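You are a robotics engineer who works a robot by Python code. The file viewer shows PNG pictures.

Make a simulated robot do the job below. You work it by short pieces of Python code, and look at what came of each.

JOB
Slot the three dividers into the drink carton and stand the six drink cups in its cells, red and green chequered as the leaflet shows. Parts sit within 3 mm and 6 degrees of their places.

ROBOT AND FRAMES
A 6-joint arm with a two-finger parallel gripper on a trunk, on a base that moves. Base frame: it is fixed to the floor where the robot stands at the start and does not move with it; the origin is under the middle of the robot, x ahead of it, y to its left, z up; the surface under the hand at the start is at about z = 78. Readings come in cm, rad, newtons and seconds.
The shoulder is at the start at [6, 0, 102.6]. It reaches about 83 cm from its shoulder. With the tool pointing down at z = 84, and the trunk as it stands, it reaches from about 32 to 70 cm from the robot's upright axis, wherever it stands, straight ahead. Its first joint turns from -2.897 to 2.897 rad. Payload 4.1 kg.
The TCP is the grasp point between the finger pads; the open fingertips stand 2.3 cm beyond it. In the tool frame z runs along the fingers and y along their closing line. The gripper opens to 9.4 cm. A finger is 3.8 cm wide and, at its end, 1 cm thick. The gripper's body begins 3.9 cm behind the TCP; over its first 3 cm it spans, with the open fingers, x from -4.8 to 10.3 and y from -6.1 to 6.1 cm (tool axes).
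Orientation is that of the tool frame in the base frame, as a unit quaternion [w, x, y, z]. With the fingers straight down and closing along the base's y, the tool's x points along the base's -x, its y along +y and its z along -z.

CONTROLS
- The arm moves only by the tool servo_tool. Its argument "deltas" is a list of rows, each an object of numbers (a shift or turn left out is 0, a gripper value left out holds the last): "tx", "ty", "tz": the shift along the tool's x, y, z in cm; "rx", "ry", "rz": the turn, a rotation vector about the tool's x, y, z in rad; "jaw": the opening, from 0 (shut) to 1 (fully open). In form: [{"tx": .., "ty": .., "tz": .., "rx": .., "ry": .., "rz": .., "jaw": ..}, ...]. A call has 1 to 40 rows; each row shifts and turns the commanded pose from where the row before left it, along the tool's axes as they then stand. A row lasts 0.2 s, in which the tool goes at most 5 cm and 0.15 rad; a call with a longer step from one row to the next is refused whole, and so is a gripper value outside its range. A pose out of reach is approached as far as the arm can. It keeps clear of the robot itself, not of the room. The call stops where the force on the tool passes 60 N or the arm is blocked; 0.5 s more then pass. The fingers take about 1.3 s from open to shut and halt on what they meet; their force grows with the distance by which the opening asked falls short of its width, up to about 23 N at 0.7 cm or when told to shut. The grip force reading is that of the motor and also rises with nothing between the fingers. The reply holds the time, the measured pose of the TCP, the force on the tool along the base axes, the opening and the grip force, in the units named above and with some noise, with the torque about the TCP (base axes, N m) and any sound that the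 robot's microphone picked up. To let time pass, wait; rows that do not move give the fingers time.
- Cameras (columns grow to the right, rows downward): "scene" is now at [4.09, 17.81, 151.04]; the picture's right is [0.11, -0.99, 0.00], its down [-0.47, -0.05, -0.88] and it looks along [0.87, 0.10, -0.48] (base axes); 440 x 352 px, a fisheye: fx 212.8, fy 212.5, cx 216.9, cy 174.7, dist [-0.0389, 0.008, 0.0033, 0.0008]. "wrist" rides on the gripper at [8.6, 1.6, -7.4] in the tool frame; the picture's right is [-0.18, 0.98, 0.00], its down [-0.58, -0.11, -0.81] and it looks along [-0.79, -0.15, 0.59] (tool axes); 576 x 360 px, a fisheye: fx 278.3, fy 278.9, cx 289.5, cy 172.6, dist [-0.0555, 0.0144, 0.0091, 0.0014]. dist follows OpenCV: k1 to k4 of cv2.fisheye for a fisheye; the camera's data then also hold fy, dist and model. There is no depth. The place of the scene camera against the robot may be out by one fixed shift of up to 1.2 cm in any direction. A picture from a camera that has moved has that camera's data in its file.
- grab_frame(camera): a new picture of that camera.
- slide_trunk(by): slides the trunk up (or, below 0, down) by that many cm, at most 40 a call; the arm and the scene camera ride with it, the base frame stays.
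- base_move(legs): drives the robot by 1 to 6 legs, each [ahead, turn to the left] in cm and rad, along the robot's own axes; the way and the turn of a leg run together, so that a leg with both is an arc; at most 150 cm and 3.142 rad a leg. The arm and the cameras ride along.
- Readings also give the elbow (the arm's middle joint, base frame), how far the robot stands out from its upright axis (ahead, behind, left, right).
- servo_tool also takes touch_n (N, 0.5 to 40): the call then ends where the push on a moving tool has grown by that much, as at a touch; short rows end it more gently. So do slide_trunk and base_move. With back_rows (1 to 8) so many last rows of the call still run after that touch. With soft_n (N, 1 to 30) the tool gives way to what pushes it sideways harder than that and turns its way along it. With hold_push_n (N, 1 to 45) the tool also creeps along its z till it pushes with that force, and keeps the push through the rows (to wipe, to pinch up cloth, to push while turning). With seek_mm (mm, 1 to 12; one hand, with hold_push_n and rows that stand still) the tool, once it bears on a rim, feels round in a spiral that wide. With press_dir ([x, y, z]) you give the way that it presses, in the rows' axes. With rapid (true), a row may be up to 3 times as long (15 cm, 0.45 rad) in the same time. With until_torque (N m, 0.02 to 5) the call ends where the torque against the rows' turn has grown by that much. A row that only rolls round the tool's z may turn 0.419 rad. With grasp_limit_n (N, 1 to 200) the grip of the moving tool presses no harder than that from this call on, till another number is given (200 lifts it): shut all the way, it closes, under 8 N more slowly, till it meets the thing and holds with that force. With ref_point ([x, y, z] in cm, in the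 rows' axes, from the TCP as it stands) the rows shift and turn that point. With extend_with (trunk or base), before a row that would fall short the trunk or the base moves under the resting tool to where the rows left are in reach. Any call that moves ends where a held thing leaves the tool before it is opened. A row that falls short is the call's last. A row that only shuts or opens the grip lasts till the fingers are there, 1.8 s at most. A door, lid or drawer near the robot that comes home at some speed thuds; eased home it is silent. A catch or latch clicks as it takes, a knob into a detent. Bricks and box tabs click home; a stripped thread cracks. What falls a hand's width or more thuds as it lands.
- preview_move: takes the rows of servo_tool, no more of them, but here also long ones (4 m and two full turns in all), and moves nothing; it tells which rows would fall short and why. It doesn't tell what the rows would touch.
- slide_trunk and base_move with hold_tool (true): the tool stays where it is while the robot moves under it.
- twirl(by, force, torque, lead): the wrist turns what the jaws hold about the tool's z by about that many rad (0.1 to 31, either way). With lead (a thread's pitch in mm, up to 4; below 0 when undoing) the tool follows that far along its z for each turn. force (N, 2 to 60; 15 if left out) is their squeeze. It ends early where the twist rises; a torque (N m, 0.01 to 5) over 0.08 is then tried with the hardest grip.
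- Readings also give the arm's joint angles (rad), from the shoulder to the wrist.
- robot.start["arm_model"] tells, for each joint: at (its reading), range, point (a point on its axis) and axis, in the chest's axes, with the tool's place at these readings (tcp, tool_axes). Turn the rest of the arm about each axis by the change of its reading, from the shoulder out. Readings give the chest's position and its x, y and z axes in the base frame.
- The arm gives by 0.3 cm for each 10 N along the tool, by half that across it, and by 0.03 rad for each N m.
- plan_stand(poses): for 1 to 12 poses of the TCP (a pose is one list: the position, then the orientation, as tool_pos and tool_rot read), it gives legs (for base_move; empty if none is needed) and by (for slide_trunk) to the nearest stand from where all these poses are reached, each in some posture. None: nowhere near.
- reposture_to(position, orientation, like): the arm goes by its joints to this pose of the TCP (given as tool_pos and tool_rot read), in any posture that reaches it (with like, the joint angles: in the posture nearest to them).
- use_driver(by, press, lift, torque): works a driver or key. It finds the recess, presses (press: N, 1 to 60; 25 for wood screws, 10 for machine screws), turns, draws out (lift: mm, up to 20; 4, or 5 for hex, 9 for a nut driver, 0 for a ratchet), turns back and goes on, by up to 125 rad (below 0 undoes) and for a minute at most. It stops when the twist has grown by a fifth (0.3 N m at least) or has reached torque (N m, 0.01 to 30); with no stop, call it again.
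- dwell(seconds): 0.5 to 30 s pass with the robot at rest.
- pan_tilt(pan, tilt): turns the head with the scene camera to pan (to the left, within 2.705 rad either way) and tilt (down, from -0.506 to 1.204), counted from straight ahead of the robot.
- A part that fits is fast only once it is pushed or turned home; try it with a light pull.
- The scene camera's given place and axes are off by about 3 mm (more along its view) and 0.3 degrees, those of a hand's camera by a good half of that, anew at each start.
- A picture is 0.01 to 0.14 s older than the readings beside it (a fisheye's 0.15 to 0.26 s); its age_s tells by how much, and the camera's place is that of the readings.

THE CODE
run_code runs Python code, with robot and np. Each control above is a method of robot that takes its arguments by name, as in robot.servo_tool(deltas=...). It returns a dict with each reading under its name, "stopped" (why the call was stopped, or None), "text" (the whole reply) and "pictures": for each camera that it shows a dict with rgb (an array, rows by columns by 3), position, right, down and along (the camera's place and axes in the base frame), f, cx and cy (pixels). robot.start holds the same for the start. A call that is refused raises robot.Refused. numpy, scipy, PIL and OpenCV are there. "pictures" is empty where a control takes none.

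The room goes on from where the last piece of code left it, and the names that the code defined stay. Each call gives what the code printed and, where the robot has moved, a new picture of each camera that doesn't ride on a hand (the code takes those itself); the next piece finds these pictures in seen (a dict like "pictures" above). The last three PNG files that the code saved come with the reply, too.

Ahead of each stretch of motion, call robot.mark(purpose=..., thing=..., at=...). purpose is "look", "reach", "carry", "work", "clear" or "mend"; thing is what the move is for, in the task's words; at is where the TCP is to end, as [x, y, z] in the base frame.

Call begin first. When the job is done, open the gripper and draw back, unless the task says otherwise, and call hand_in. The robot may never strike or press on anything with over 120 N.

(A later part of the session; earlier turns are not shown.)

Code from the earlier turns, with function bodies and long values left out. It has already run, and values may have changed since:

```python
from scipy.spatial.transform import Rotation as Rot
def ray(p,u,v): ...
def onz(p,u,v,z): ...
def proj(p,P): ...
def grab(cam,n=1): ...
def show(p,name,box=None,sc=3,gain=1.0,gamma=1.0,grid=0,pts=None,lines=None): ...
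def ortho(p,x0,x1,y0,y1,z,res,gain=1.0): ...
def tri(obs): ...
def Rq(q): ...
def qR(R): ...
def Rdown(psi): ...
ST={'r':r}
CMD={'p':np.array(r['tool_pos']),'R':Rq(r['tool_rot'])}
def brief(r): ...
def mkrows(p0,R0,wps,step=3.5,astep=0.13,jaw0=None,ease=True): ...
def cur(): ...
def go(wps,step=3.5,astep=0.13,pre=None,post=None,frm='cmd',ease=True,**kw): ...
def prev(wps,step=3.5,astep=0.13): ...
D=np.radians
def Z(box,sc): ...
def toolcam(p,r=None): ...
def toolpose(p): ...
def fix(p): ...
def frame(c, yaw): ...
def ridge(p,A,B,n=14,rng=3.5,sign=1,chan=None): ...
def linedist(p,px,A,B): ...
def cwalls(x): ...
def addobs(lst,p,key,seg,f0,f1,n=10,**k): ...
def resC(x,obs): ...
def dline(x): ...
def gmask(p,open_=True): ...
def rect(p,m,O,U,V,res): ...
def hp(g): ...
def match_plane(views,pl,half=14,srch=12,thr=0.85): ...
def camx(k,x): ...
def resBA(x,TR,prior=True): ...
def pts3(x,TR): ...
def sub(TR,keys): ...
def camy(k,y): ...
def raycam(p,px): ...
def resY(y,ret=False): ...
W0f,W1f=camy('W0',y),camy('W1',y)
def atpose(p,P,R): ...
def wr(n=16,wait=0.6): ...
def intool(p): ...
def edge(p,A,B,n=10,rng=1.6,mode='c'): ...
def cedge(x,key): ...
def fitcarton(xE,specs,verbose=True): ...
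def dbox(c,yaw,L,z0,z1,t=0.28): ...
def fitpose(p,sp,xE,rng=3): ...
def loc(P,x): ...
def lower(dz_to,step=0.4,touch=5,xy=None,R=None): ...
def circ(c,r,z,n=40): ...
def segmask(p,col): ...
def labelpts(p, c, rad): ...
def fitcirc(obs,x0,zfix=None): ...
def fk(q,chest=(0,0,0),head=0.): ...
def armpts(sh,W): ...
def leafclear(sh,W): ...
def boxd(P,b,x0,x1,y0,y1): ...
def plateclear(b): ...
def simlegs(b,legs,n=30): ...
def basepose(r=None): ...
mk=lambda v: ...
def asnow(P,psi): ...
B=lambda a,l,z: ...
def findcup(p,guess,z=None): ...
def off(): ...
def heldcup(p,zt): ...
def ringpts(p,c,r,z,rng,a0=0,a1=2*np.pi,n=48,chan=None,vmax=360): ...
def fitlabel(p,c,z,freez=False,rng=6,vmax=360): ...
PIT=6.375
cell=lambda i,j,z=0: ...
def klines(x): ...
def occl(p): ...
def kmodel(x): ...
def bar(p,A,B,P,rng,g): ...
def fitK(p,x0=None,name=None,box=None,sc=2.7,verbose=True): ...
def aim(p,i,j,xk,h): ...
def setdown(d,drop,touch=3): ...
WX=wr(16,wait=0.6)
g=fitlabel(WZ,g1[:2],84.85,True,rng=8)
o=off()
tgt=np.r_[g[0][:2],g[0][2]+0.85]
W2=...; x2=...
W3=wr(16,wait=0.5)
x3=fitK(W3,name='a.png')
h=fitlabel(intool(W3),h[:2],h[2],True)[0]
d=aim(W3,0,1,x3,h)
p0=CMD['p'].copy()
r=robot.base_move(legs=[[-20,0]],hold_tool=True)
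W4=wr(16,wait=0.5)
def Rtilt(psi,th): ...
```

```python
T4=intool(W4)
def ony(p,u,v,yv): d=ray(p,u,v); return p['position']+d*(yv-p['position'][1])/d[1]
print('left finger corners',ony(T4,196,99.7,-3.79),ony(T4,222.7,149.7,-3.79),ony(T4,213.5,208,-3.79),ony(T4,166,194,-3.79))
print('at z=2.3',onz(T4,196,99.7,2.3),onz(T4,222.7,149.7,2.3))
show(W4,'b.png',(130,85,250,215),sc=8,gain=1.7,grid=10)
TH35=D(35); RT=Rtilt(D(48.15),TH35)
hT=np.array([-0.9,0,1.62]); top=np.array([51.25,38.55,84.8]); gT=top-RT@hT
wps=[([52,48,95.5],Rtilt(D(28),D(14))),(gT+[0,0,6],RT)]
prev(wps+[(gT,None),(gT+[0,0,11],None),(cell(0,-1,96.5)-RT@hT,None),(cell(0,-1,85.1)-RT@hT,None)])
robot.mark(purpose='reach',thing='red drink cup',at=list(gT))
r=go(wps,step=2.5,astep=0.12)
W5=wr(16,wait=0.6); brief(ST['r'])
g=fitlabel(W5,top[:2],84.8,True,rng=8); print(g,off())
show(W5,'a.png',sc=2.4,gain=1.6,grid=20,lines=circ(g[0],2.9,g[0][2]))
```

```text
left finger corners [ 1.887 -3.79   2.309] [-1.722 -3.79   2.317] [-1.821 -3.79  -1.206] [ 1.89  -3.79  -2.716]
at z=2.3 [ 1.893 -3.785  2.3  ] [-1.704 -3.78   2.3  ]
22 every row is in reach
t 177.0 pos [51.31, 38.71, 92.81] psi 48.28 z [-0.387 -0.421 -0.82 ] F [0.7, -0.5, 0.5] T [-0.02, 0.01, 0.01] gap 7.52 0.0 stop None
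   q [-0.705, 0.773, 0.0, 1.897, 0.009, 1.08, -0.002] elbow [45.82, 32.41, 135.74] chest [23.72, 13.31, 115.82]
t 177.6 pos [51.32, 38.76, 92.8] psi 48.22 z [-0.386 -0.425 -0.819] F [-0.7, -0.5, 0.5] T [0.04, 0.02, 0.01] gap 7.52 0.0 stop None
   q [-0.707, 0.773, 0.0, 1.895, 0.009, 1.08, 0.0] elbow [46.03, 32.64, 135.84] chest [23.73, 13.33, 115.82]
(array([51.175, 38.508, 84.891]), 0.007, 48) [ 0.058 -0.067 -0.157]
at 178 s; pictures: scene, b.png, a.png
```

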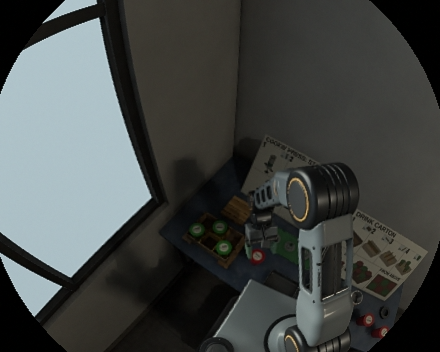

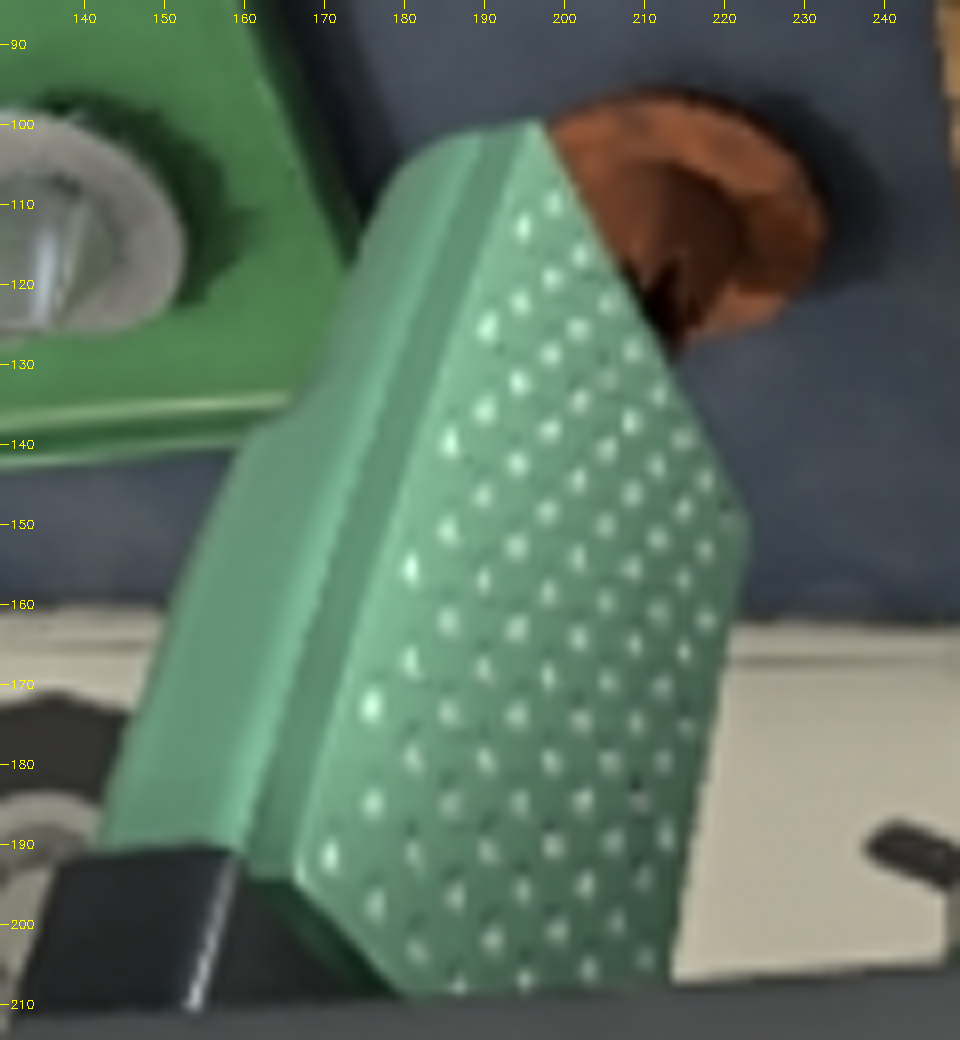

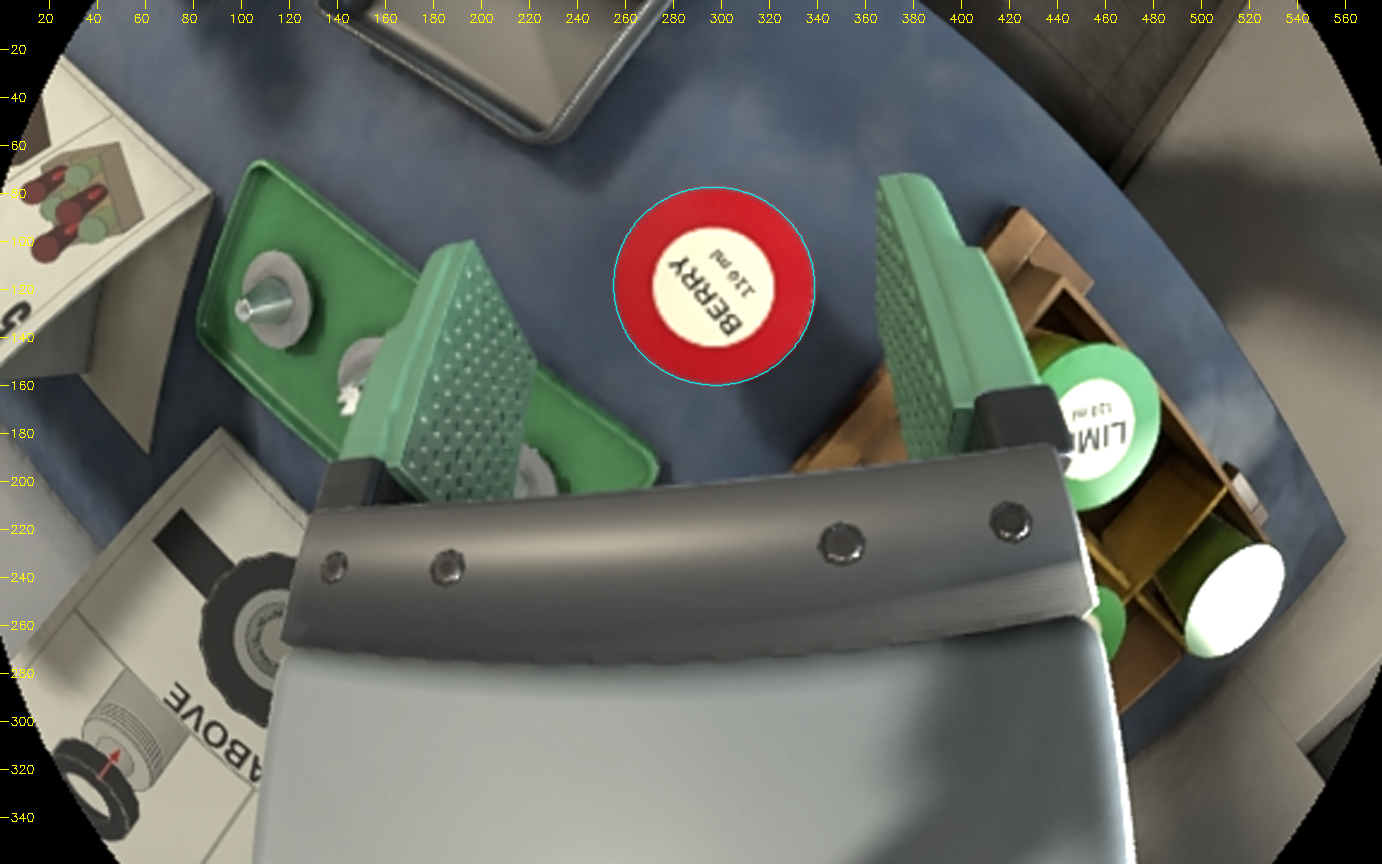

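```python
o=off(); gT=np.r_[g[0][:2],g[0][2]-0.03]-RT@hT
r=go([(gT+o,None)],step=1.4)
W6=wr(12,wait=0.5); brief(ST['r'])
g=fitlabel(W6,g[0][:2],84.8,True,rng=8); hh=W6['tR'].T@(g[0]-W6['tp']); print(g,'in tool',hh)
show(W6,'a.png',sc=2.4,gain=1.6,grid=20,lines=circ(g[0],2.9,g[0][2]))
```

```text
t 179.3 pos [51.29, 38.55, 86.65] psi 48.22 z [-0.386 -0.425 -0.819] F [-0.4, -0.2, 0.1] T [-0.01, 0.03, -0.05] gap 7.52 0.2 stop None
   q [-0.705, 0.941, 0.0, 1.833, 0.007, 0.977, -0.002] elbow [48.23, 34.45, 131.39] chest [23.72, 13.33, 115.82]
t 179.8 pos [51.3, 38.54, 86.61] psi 48.22 z [-0.384 -0.422 -0.821] F [-0.7, 0.3, 0.3] T [-0.01, 0.04, -0.02] gap 7.52 0.1 stop None
   q [-0.703, 0.942, 0.0, 1.831, 0.007, 0.977, -0.002] elbow [48.23, 34.45, 131.39] chest [23.73, 13.33, 115.82]
(array([51.151, 38.415, 84.833]), 0.007, 48) in tool [-0.857  0.02   1.569]
at 180 s; pictures: scene, a.png
```

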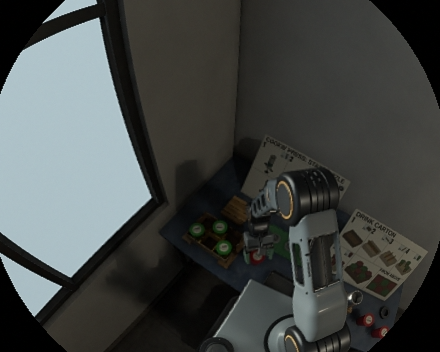

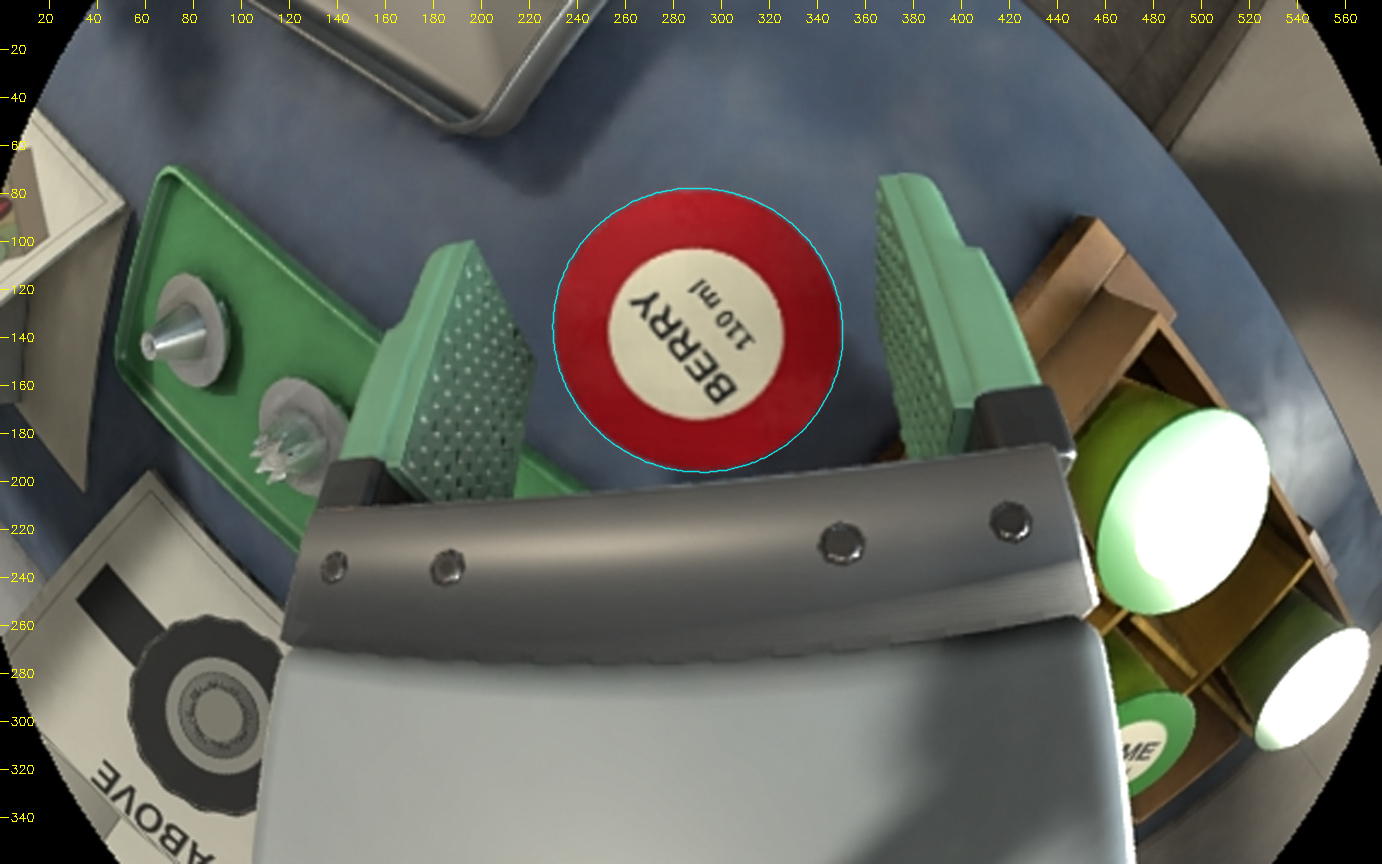

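```python
r=robot.servo_tool(deltas=[dict(jaw=0)],grasp_limit_n=12); ST['r']=r; brief(r)
def held2(p,h0,rng=6):
    g=fitlabel(p,(p['tp']+p['tR']@h0)[:2],(p['tp']+p['tR']@h0)[2],True,rng=rng); return p['tR'].T@(g[0]-p['tp']),g
c4=cell(0,-1,85.1)-RT@hh
robot.mark(purpose='carry',thing='red drink cup',at=list(c4))
p0=CMD['p'].copy()
r=go([(p0+[0,0,1.2],None)],step=0.6,ease=False)
W7=wr(6,wait=0); h7,g7=held2(W7,hh); print(h7,g7)
if 5.4<r['finger_gap']<6 and not r['stopped'] and np.linalg.norm(h7-hh)<0.35:
    r=go([(p0+[0,0.3,7.5],None),(p0+[-0.9,3,9.8],None),(c4+[0.5,-2,9.6],None),(c4+[0,0,8],None),(c4+[0,0,4.6],None)],step=2.4)
    W7=wr(16,wait=0.6); brief(ST['r'])
    h7,g7=held2(W7,hh); print(h7,g7)
    x7=fitK(W7,name='a.png'); d=aim(W7,0,-1,x7,h7)
else: show(W7,'a.png',sc=2.4,gain=1.6,grid=20)
```

```text
t 181.1 pos [51.44, 38.55, 86.58] psi 48.02 z [-0.383 -0.426 -0.82 ] F [-0.5, 0.2, -0.5] T [0.01, 0.04, 0.01] gap 5.69 10.7 stop None
   q [-0.705, 0.942, 0.0, 1.829, 0.003, 0.977, 0.003] elbow [48.06, 34.48, 131.07] chest [23.72, 13.33, 115.82]
t 182.0 pos [51.45, 38.41, 87.79] psi 48.02 z [-0.383 -0.426 -0.82 ] F [0.0, -0.1, -0.8] T [0.02, 0.01, -0.01] gap 5.68 10.5 stop None
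   q [-0.705, 0.908, 0.0, 1.85, 0.003, 0.993, 0.003] elbow [47.21, 34.05, 132.09] chest [23.72, 13.32, 115.82]
[-0.84  -0.022  1.578] (array([51.323, 38.236, 86.015]), 0.006, 48)
t 185.2 pos [46.11, 57.31, 91.49] psi 48.02 z [-0.383 -0.426 -0.82 ] F [1.1, 0.0, -1.1] T [0.01, 0.01, -0.04] gap 5.68 10.5 stop None
   q [-1.004, 1.086, 0.0, 1.267, 0.175, 1.379, 0.218] elbow [42.04, 40.46, 127.04] chest [23.73, 13.35, 115.82]
t 185.8 pos [46.11, 57.27, 91.52] psi 48.02 z [-0.383 -0.426 -0.82 ] F [0.6, -0.5, -2.2] T [0.0, -0.02, 0.01] gap 5.68 10.8 stop None
   q [-1.002, 1.084, 0.0, 1.269, 0.175, 1.379, 0.218] elbow [42.04, 40.46, 127.04] chest [23.73, 13.34, 115.82]
[-0.845 -0.023  1.58 ] (array([45.986, 57.097, 89.741]), 0.006, 48)
K [49.116 57.16 ] yaw 3.10 z 82.52 {'R': (11, 0.0), 'F': (13, -0.1), 'B': (3, -0.0), 's1': (2, -0.6)}
cell [45.933 56.988] cup [45.986 57.097 89.741] move [-0.052 -0.109]
at 186 s; pictures: scene, a.png
```

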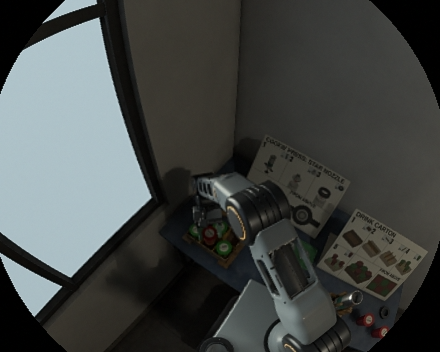

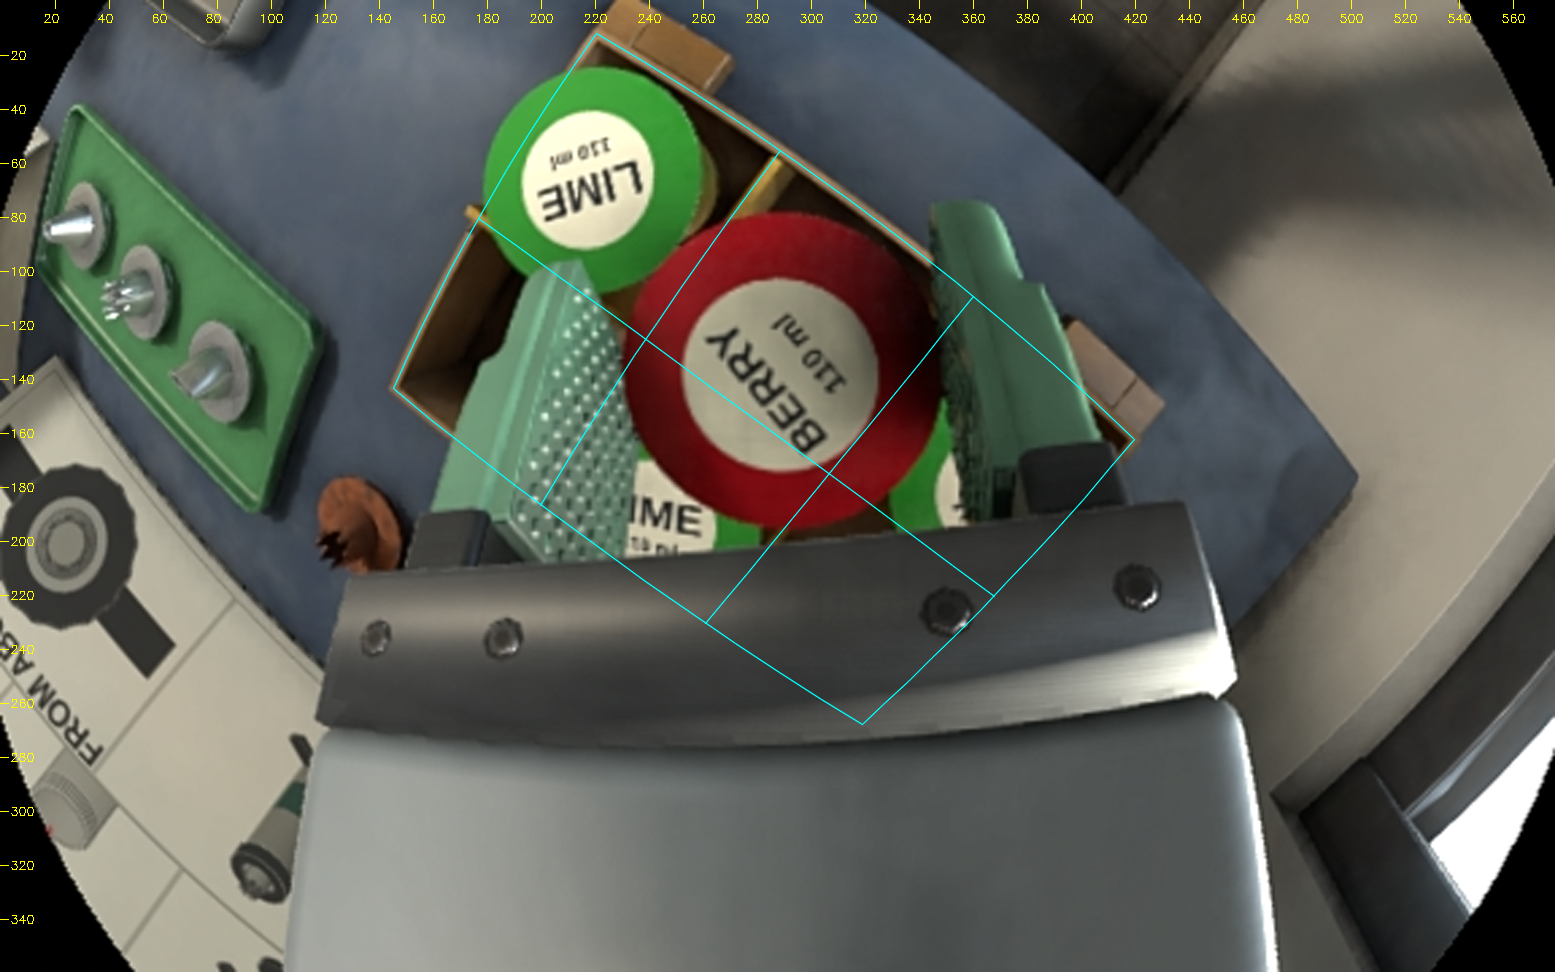

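```python
c=fitlabel(W7,frame(x7[:2],x7[2])(-PIT,-PIT/2,0)[:2],x7[3]+2.5,True); print('green FR',loc(c[0],x7)-[-PIT,-PIT/2],c[0][2]-x7[3],c[1:])
drop=g7[0][2]-(x7[3]+2.52); p=CMD['p'].copy()
r=go([(p+[d[0],d[1],-1.2],None),(p+[d[0],d[1],-(drop-1.7)],None)],step=1.2)
W8=wr(12,wait=0.4); brief(ST['r']); h8,g8=held2(W8,h7); x8=fitK(W8); d=aim(W8,0,-1,x8,h8)
c=fitlabel(W8,frame(x8[:2],x8[2])(-PIT,-PIT/2,0)[:2],x8[3]+2.5,True); print('green FR',loc(c[0],x8)-[-PIT,-PIT/2],c[0][2]-x8[3],c[1:],'above greens',g8[0][2]-c[0][2])
if np.linalg.norm(d)<0.2:
    zo=CMD['p'][2]-ST['r']['tool_pos'][2]; q=CMD['p']+[d[0]*0.6,d[1]*0.6,-0.4]; R0=CMD['R']; q2=q-[0,0,1.75]
    r=go([(q,None),(q2,None)],step=0.2,touch_n=2.5,ease=False)
    if r['stopped']: CMD['p']=np.r_[q[:2],r['tool_pos'][2]+zo]; CMD['R']=R0
    W9=wr(16,wait=0.5); brief(ST['r']); h9,g9=held2(W9,h8); print(h9); x9=fitK(W9,name='a.png'); d=aim(W9,0,-1,x9,h9)
    c=fitlabel(W9,frame(x9[:2],x9[2])(-PIT,-PIT/2,0)[:2],x9[3]+2.5,True); print('green FR',loc(c[0],x9)-[-PIT,-PIT/2],c[0][2]-x9[3],c[1:],'above greens',g9[0][2]-c[0][2])
```

```text
green FR [0.001 0.016] 2.555406322116397 (0.008, 48)
t 186.9 pos [46.07, 57.0, 88.61] psi 48.02 z [-0.383 -0.426 -0.82 ] F [-0.1, -0.1, -1.3] T [0.0, 0.0, -0.03] gap 5.68 10.7 stop None
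   q [-1.002, 1.148, 0.0, 1.243, 0.176, 1.34, 0.209] elbow [42.04, 41.3, 124.94] chest [23.73, 13.34, 115.82]
Traceback (most recent call last):
  File "code68", line 5, in <module>
    W8=wr(12,wait=0.4); brief(ST['r']); h8,g8=held2(W8,h7); x8=fitK(W8); d=aim(W8,0,-1,x8,h8)
  File "code27", line 7, in wr
    if wait: ST['r']=robot.dwell(seconds=wait)
                     ~~~~~~~~~~~^^^^^^^^^^^^^^
Refused: 0.4 is not a number from 0.5 to 30
at 187 s; pictures: scene
```

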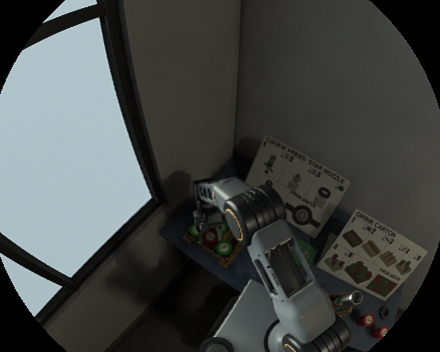

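```python
W8=wr(12,wait=0.5); brief(ST['r']); h8,g8=held2(W8,h7); x8=fitK(W8); d=aim(W8,0,-1,x8,h8)
c=fitlabel(W8,frame(x8[:2],x8[2])(-PIT,-PIT/2,0)[:2],x8[3]+2.5,True); print('green FR',loc(c[0],x8)-[-PIT,-PIT/2],c[0][2]-x8[3],c[1:],'above greens',g8[0][2]-c[0][2])
if np.linalg.norm(d)<0.2:
    zo=CMD['p'][2]-ST['r']['tool_pos'][2]; q=CMD['p']+[d[0]*0.6,d[1]*0.6,-0.4]; R0=CMD['R']; q2=q-[0,0,1.8]
    r=go([(q,None),(q2,None)],step=0.2,touch_n=2.5,ease=False)
    if r['stopped']: CMD['p']=np.r_[q[:2],r['tool_pos'][2]+zo]; CMD['R']=R0
    W9=wr(16,wait=0.5); brief(ST['r']); h9,g9=held2(W9,h8); print(h9); x9=fitK(W9,name='a.png'); d=aim(W9,0,-1,x9,h9)
    c=fitlabel(W9,frame(x9[:2],x9[2])(-PIT,-PIT/2,0)[:2],x9[3]+2.5,True); print('green FR',loc(c[0],x9)-[-PIT,-PIT/2],c[0][2]-x9[3],c[1:],'above greens',g9[0][2]-c[0][2])
else: show(W8,'a.png',sc=2.5,gain=1.6)
```

```text
t 187.4 pos [46.08, 57.0, 88.64] psi 48.02 z [-0.383 -0.426 -0.82 ] F [0.9, -0.6, -1.4] T [0.01, 0.0, 0.02] gap 5.68 10.8 stop None
   q [-1.002, 1.148, 0.0, 1.244, 0.176, 1.34, 0.209] elbow [42.04, 41.3, 124.94] chest [23.73, 13.34, 115.82]
K [49.104 57.097] yaw 3.13 z 82.57 {'R': (11, 0.1), 'F': (11, -0.0), 'B': (5, 0.0), 's1': (2, -0.8)}
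cell [45.921 56.924] cup [45.954 56.827 86.865] move [-0.033  0.096]
green FR [-0.008  0.019] 2.527987719766486 (0.007, 48) above greens 1.7661539342465318
t 190.2 pos [46.09, 57.11, 86.97] psi 47.97 z [-0.383 -0.425 -0.82 ] F [0.4, -0.4, 1.0] T [-0.03, -0.04, -0.02] gap 5.68 10.7 stop stopped in row 11: the force on the tool changed by as much as was asked; the commanded pose now lies on the row's line, as far along as the tool got
   q [-1.002, 1.196, 0.0, 1.208, 0.176, 1.328, 0.209] elbow [42.23, 41.72, 123.78] chest [23.72, 13.33, 115.82]
t 190.7 pos [46.09, 57.11, 86.97] psi 47.97 z [-0.383 -0.425 -0.82 ] F [-0.3, -0.7, 0.7] T [-0.05, -0.02, -0.02] gap 5.68 10.5 stop None
   q [-1.002, 1.196, 0.0, 1.208, 0.176, 1.328, 0.209] elbow [42.23, 41.72, 123.78] chest [23.72, 13.33, 115.82]
[-0.841 -0.023  1.577]
K [49.115 57.062] yaw 3.12 z 82.60 {'R': (11, 0.0), 'F': (13, -0.0), 'B': (5, -0.0), 's1': (1, -0.9)}
cell [45.933 56.888] cup [45.965 56.937 85.196] move [-0.032 -0.048]
green FR [0.006 0.015] 2.5313533076373744 (0.005, 48) above greens 0.06929093291559241
at 191 s; pictures: scene, a.png
```

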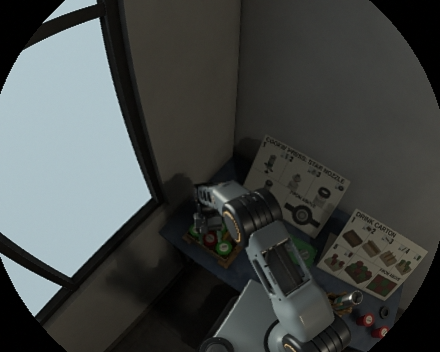

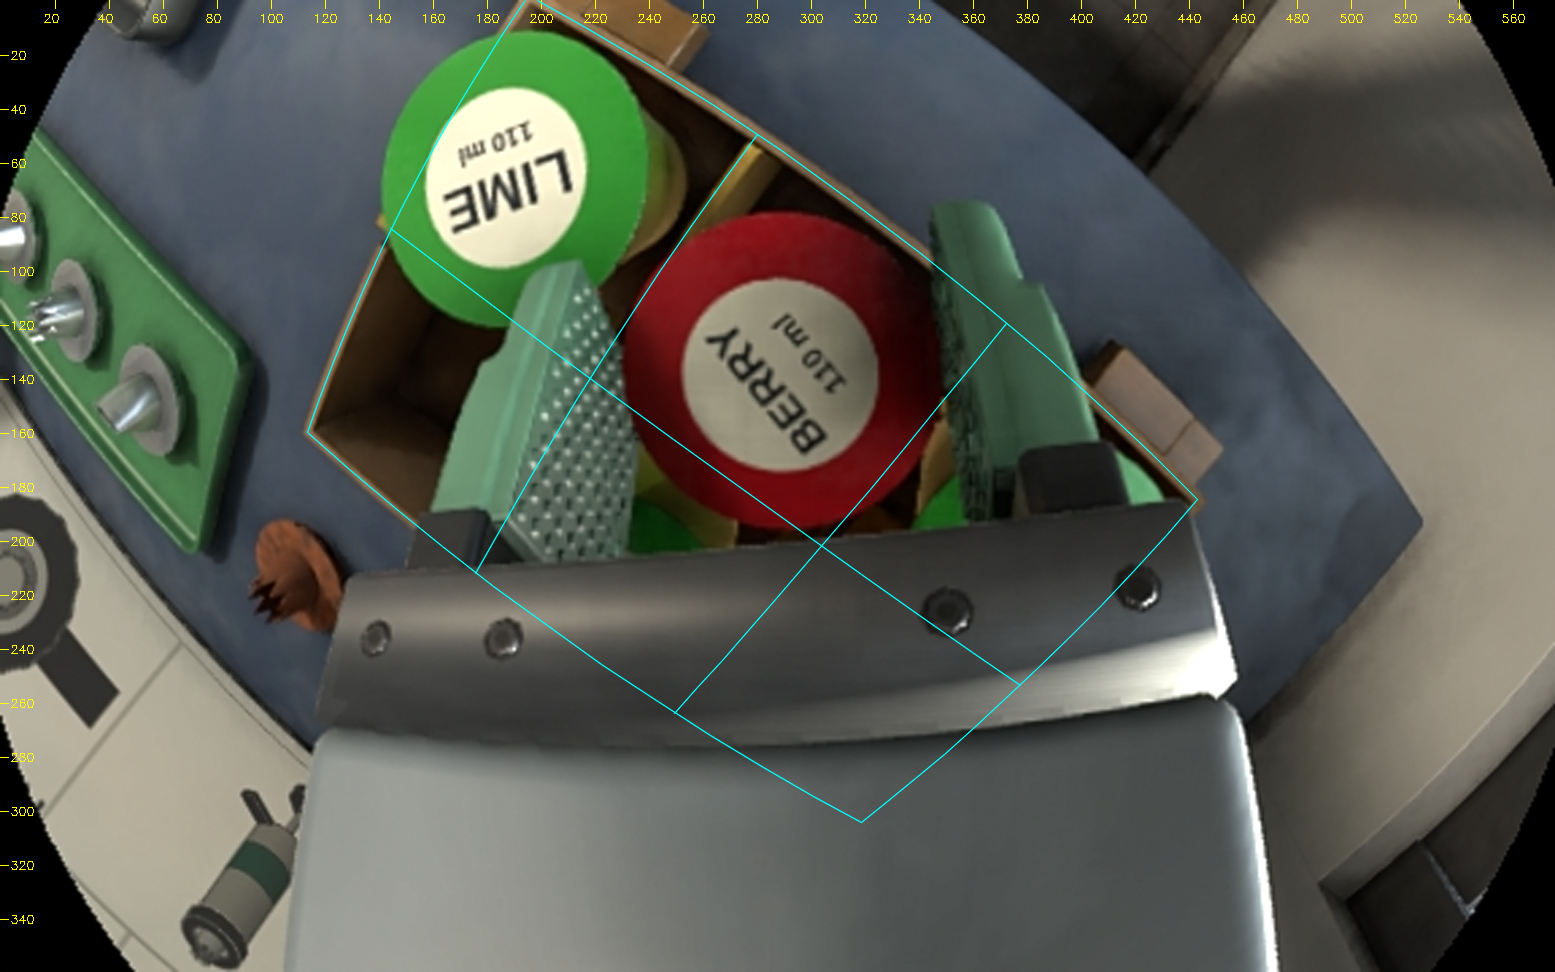

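```python
robot.mark(purpose='clear',thing='red drink cup',at=[46.1,57.1,92])
r=robot.servo_tool(deltas=[dict(jaw=0.69)]); ST['r']=r; brief(r)
p0=CMD['p'].copy()
r=go([(p0+[0,0,2.5],None)],step=1.0,ease=False)
r3=onz(W0f,195.5,67.5,84.85); r3=fitlabel(W0f,r3[:2],84.85)[0]; print('red3',r3)
R3=Rdown(D(-75)); hC=np.array([1.0,0,0.85]); g5=r3-R3@hC
robot.mark(purpose='reach',thing='red drink cup',at=list(g5))
wps=[(p0+[1.5,-1,8],Rtilt(D(45),D(30)),0.8),([58,42,104],Rtilt(D(25),D(12)),0.8),([66,18,107],Rdown(D(-5)),0.8),([64,-6,106],Rdown(D(-42)),0.8),(g5+[2,3,14],Rdown(D(-72)),0.8),(g5+[0,0,6.5],R3,0.8)]
rows,_,_=mkrows(CMD['p'],CMD['R'],wps,step=4,astep=0.14); print(len(rows),robot.preview_move(deltas=rows)['text'])
r=go(wps,step=4,astep=0.14)
WA2=wr(16,wait=0.6); brief(ST['r'])
g=fitlabel(WA2,r3[:2],84.85,True,rng=10); print(g,off())
show(WA2,'a.png',sc=2.4,gain=1.4,grid=20,lines=circ(g[0],2.9,g[0][2]))
```

```text
t 191.5 pos [46.09, 57.13, 86.95] psi 47.97 z [-0.383 -0.425 -0.82 ] F [-0.3, -0.2, 0.6] T [-0.01, -0.01, 0.0] gap 6.47 0.0 stop None
   q [-1.004, 1.196, 0.0, 1.208, 0.176, 1.33, 0.209] elbow [42.23, 41.72, 123.78] chest [23.73, 13.34, 115.82]
t 192.4 pos [46.1, 57.25, 89.43] psi 47.97 z [-0.383 -0.425 -0.82 ] F [-0.1, 0.8, 0.7] T [-0.02, 0.02, -0.01] gap 6.47 0.0 stop None
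   q [-1.004, 1.133, 0.0, 1.248, 0.175, 1.353, 0.215] elbow [41.85, 41.23, 125.72] chest [23.72, 13.33, 115.82]
red3 [ 50.36  -28.331  84.85 ]
28 every row is in reach
t 198.6 pos [50.72, -29.36, 92.17] psi -75.14 z [ 0.006  0.001 -1.   ] F [-0.1, 0.5, -0.5] T [0.01, 0.01, 0.02] gap 7.49 0.1 stop None
   q [1.262, 0.808, 0.0, 1.693, 0.007, 0.637, 0.182] elbow [40.5, -8.41, 134.9] chest [23.73, 13.32, 115.82]
t 199.2 pos [50.74, -29.36, 92.19] psi -75.14 z [ 0.006  0.001 -1.   ] F [0.5, 0.9, -0.6] T [-0.03, 0.0, 0.0] gap 7.49 0.0 stop None
   q [1.26, 0.806, 0.0, 1.695, 0.007, 0.637, 0.183] elbow [40.47, -8.3, 134.9] chest [23.73, 13.31, 115.82]
(array([ 50.52 , -28.623,  84.729]), 0.007, 48) [-0.121  0.063  0.01 ]
at 199 s; pictures: scene, a.png
```

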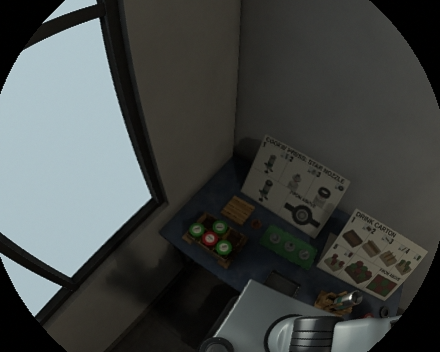

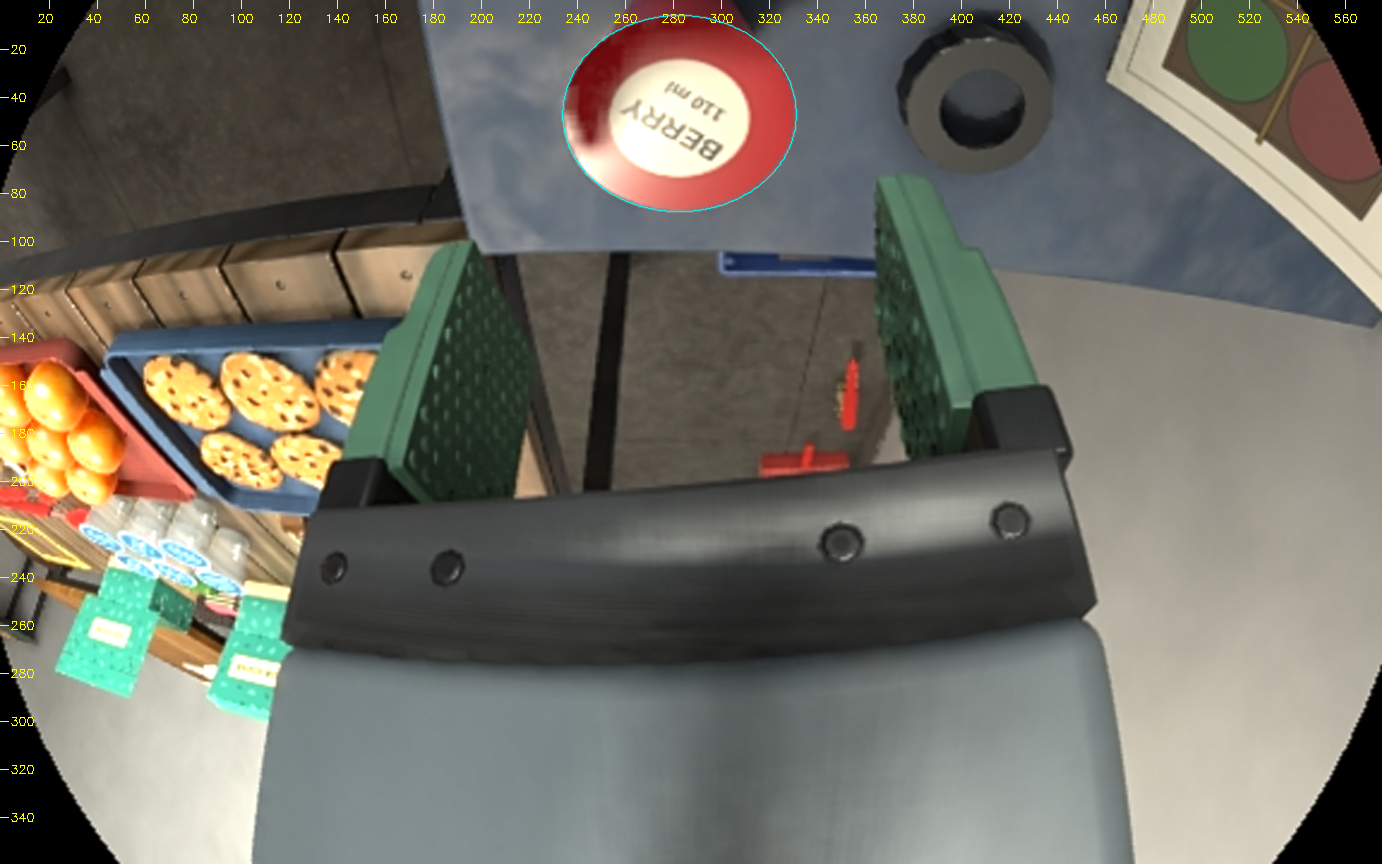

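```python
hC=np.array([1.0,0,0.85]); o=off(); tgt=g[0]-R3@hC
r=go([(tgt+o+[0,0,3.5],None),(tgt+o,None)],step=1.6)
r=robot.servo_tool(deltas=[dict(jaw=0)],grasp_limit_n=12); ST['r']=r; brief(r)
WB2=wr(6,wait=0); h,e,n=fitlabel(intool(WB2),hC[:2],hC[2],True,rng=10); print('held',h,e,n)
if 5.4<r['finger_gap']<6 and e<0.03 and 0.7<h[0]<1.35:
    R5=Rdown(D(48.15)); c5=cell(1,1,85.1)-R5@h; p0=CMD['p'].copy()
    robot.mark(purpose='carry',thing='red drink cup',at=list(c5))
    wps=[(p0+[0,0,3],None),(p0+[1.5,0.5,12],Rdown(D(-73))),([60,-16,107],Rdown(D(-55))),([66,2,109],Rdown(D(-30))),([66,26,107],Rdown(D(2))),([59,52,101],Rdown(D(34))),(c5+[0.7,-1,11],Rdown(D(47))),(c5+[0,0,8.5],R5),(c5+[0,0,4.8],R5)]
    r=go(wps,step=3.6)
    WC2=wr(16,wait=0.6); brief(ST['r'])
    xk=fitK(WC2,name='a.png'); h=fitlabel(intool(WC2),h[:2],h[2],True)[0]; print(h); d=aim(WC2,1,1,xk,h)
else: show(WB2,'a.png',sc=2.4,gain=1.6,grid=20)
```

```text
t 200.8 pos [50.73, -29.41, 85.72] psi -75.14 z [ 0.006  0.001 -1.   ] F [-0.1, -0.7, 1.1] T [0.02, 0.01, 0.0] gap 7.49 0.1 stop None
   q [1.26, 0.974, 0.0, 1.63, 0.009, 0.536, 0.182] elbow [41.86, -10.89, 130.21] chest [23.72, 13.31, 115.82]
t 202.1 pos [50.72, -29.43, 85.7] psi -75.14 z [ 0.006  0.001 -1.   ] F [0.1, -0.8, 0.9] T [0.01, -0.03, 0.02] gap 5.76 11.6 stop None
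   q [1.262, 0.974, 0.0, 1.628, 0.01, 0.536, 0.178] elbow [41.45, -11.27, 130.21] chest [23.72, 13.31, 115.82]
held [ 0.942 -0.031  0.845] 0.007 48
t 209.7 pos [52.59, 64.35, 90.82] psi 48.05 z [ 0.002  0.001 -1.   ] F [-0.1, 0.0, -1.4] T [-0.01, -0.01, 0.07] gap 5.76 10.7 stop None
   q [-1.005, 1.018, 0.0, 1.316, -0.003, 0.805, 0.307] elbow [41.36, 40.05, 129.12] chest [23.73, 13.35, 115.82]
t 210.3 pos [52.63, 64.36, 90.83] psi 48.05 z [ 0.002  0.001 -1.   ] F [0.1, -0.2, -0.6] T [-0.01, 0.0, 0.02] gap 5.76 10.5 stop None
   q [-1.005, 1.018, 0.0, 1.314, -0.003, 0.806, 0.307] elbow [41.27, 39.98, 129.01] chest [23.73, 13.34, 115.82]
K [49.263 57.209] yaw 3.15 z 82.53 {'L': (4, -0.1), 'B': (8, -0.0), 's2': (3, 0.2)}
[ 0.938 -0.032  0.848]
cell [52.095 63.75 ] cup [52.029 63.642 89.981] move [0.066 0.108]
at 210 s; pictures: scene, a.png
```

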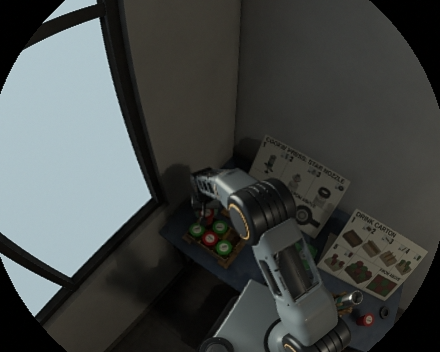

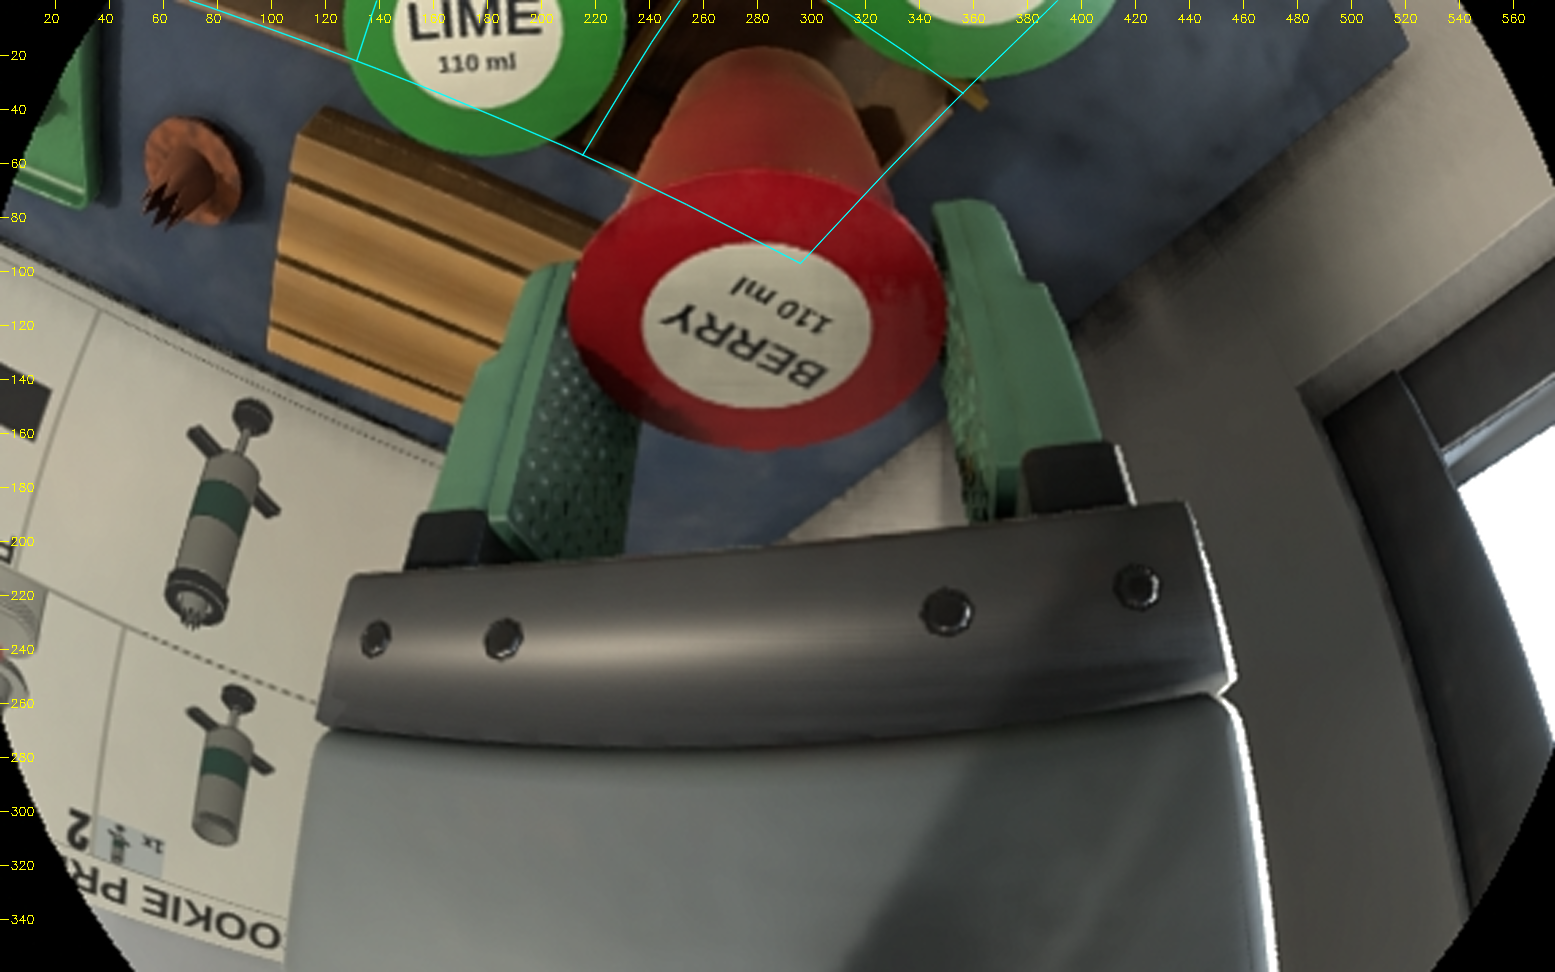

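```python
def cups(p,xk,cells,freez=True):
    out={}
    for i,j in cells:
        try:
            c=fitlabel(p,frame(xk[:2],xk[2])(i*PIT,j*PIT/2,0)[:2],xk[3]+2.53,freez,rng=5); e=loc(c[0],xk)-[i*PIT,j*PIT/2]; out[i,j]=c[0]
            print('  cup',(i,j),'off (along, across)',e,'h %.2f'%(c[0][2]-xk[3]),c[1:])
        except Exception as ex: print('  cup',(i,j),'not seen')
    return out
def setdown2(d,drop):
    p=CMD['p'].copy()
    r=go([(p+[d[0],d[1],-1.2],None),(p+[d[0],d[1],-(drop-1.7)],None)],step=1.2)
    zo=CMD['p'][2]-r['tool_pos'][2]; q=CMD['p']-[0,0,2.2]; R0=CMD['R']
    r=go([(q,None)],step=0.22,touch_n=2.5,ease=False)
    if r['stopped']: CMD['p']=np.r_[q[:2],r['tool_pos'][2]+zo]; CMD['R']=R0
cups(WC2,xk,[(0,1)])
setdown2(d,(WC2['tp'][2]-h[2])-(xk[3]+2.53))
WD2=wr(16,wait=0.5); brief(ST['r'])
xk=fitK(WD2,name='a.png'); h=fitlabel(intool(WD2),h[:2],h[2],True)[0]; print(h); d=aim(WD2,1,1,xk,h)
cc=cups(WD2,xk,[(0,1),(1,-1),(1,1)])
```

```text
cup (0, 1) off (along, across) [-0.126 -0.05 ] h 2.60 (0.003, 28)
t 211.5 pos [52.75, 64.61, 87.58] psi 48.05 z [ 0.002  0.001 -1.   ] F [-0.3, -0.3, -0.3] T [0.03, 0.0, -0.04] gap 5.76 11.1 stop None
   q [-1.005, 1.094, 0.0, 1.274, -0.003, 0.77, 0.307] elbow [41.74, 40.69, 126.87] chest [23.73, 13.35, 115.82]
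t 214.1 pos [52.72, 64.61, 85.86] psi 48.05 z [ 0.002  0.001 -1.   ] F [-0.4, 0.4, -0.6] T [0.03, 0.01, -0.03] gap 5.76 10.5 stop stopped in row 11: the force on the tool changed by as much as was asked; the commanded pose now lies on the row's line, as far along as the tool got
   q [-1.005, 1.134, 0.0, 1.255, -0.005, 0.749, 0.307] elbow [41.77, 41.18, 125.5] chest [23.73, 13.34, 115.82]
t 214.6 pos [52.71, 64.61, 85.86] psi 48.05 z [ 0.002  0.001 -1.   ] F [0.8, -0.1, 0.9] T [0.04, 0.0, 0.0] gap 5.76 10.9 stop None
   q [-1.005, 1.134, 0.0, 1.255, -0.003, 0.749, 0.307] elbow [41.77, 41.18, 125.5] chest [23.73, 13.34, 115.82]
K [49.216 57.28 ] yaw 3.16 z 82.51 {'B': (8, 0.0), 'long': (1, -0.1), 's2': (3, 0.0)}
[ 0.939 -0.033  0.847]
cell [52.048 63.821] cup [52.109 63.89  85.011] move [-0.061 -0.07 ]
  cup (0, 1) off (along, across) [-0.1    0.047] h 2.47 (0.003, 48)
  cup (1, -1) off (along, across) [0.042 0.1  ] h 2.55 (0.003, 26)
  cup (1, 1) off (along, across) [0.061 0.054] h 2.52 (0.009, 48)
at 215 s; pictures: scene, a.png
```

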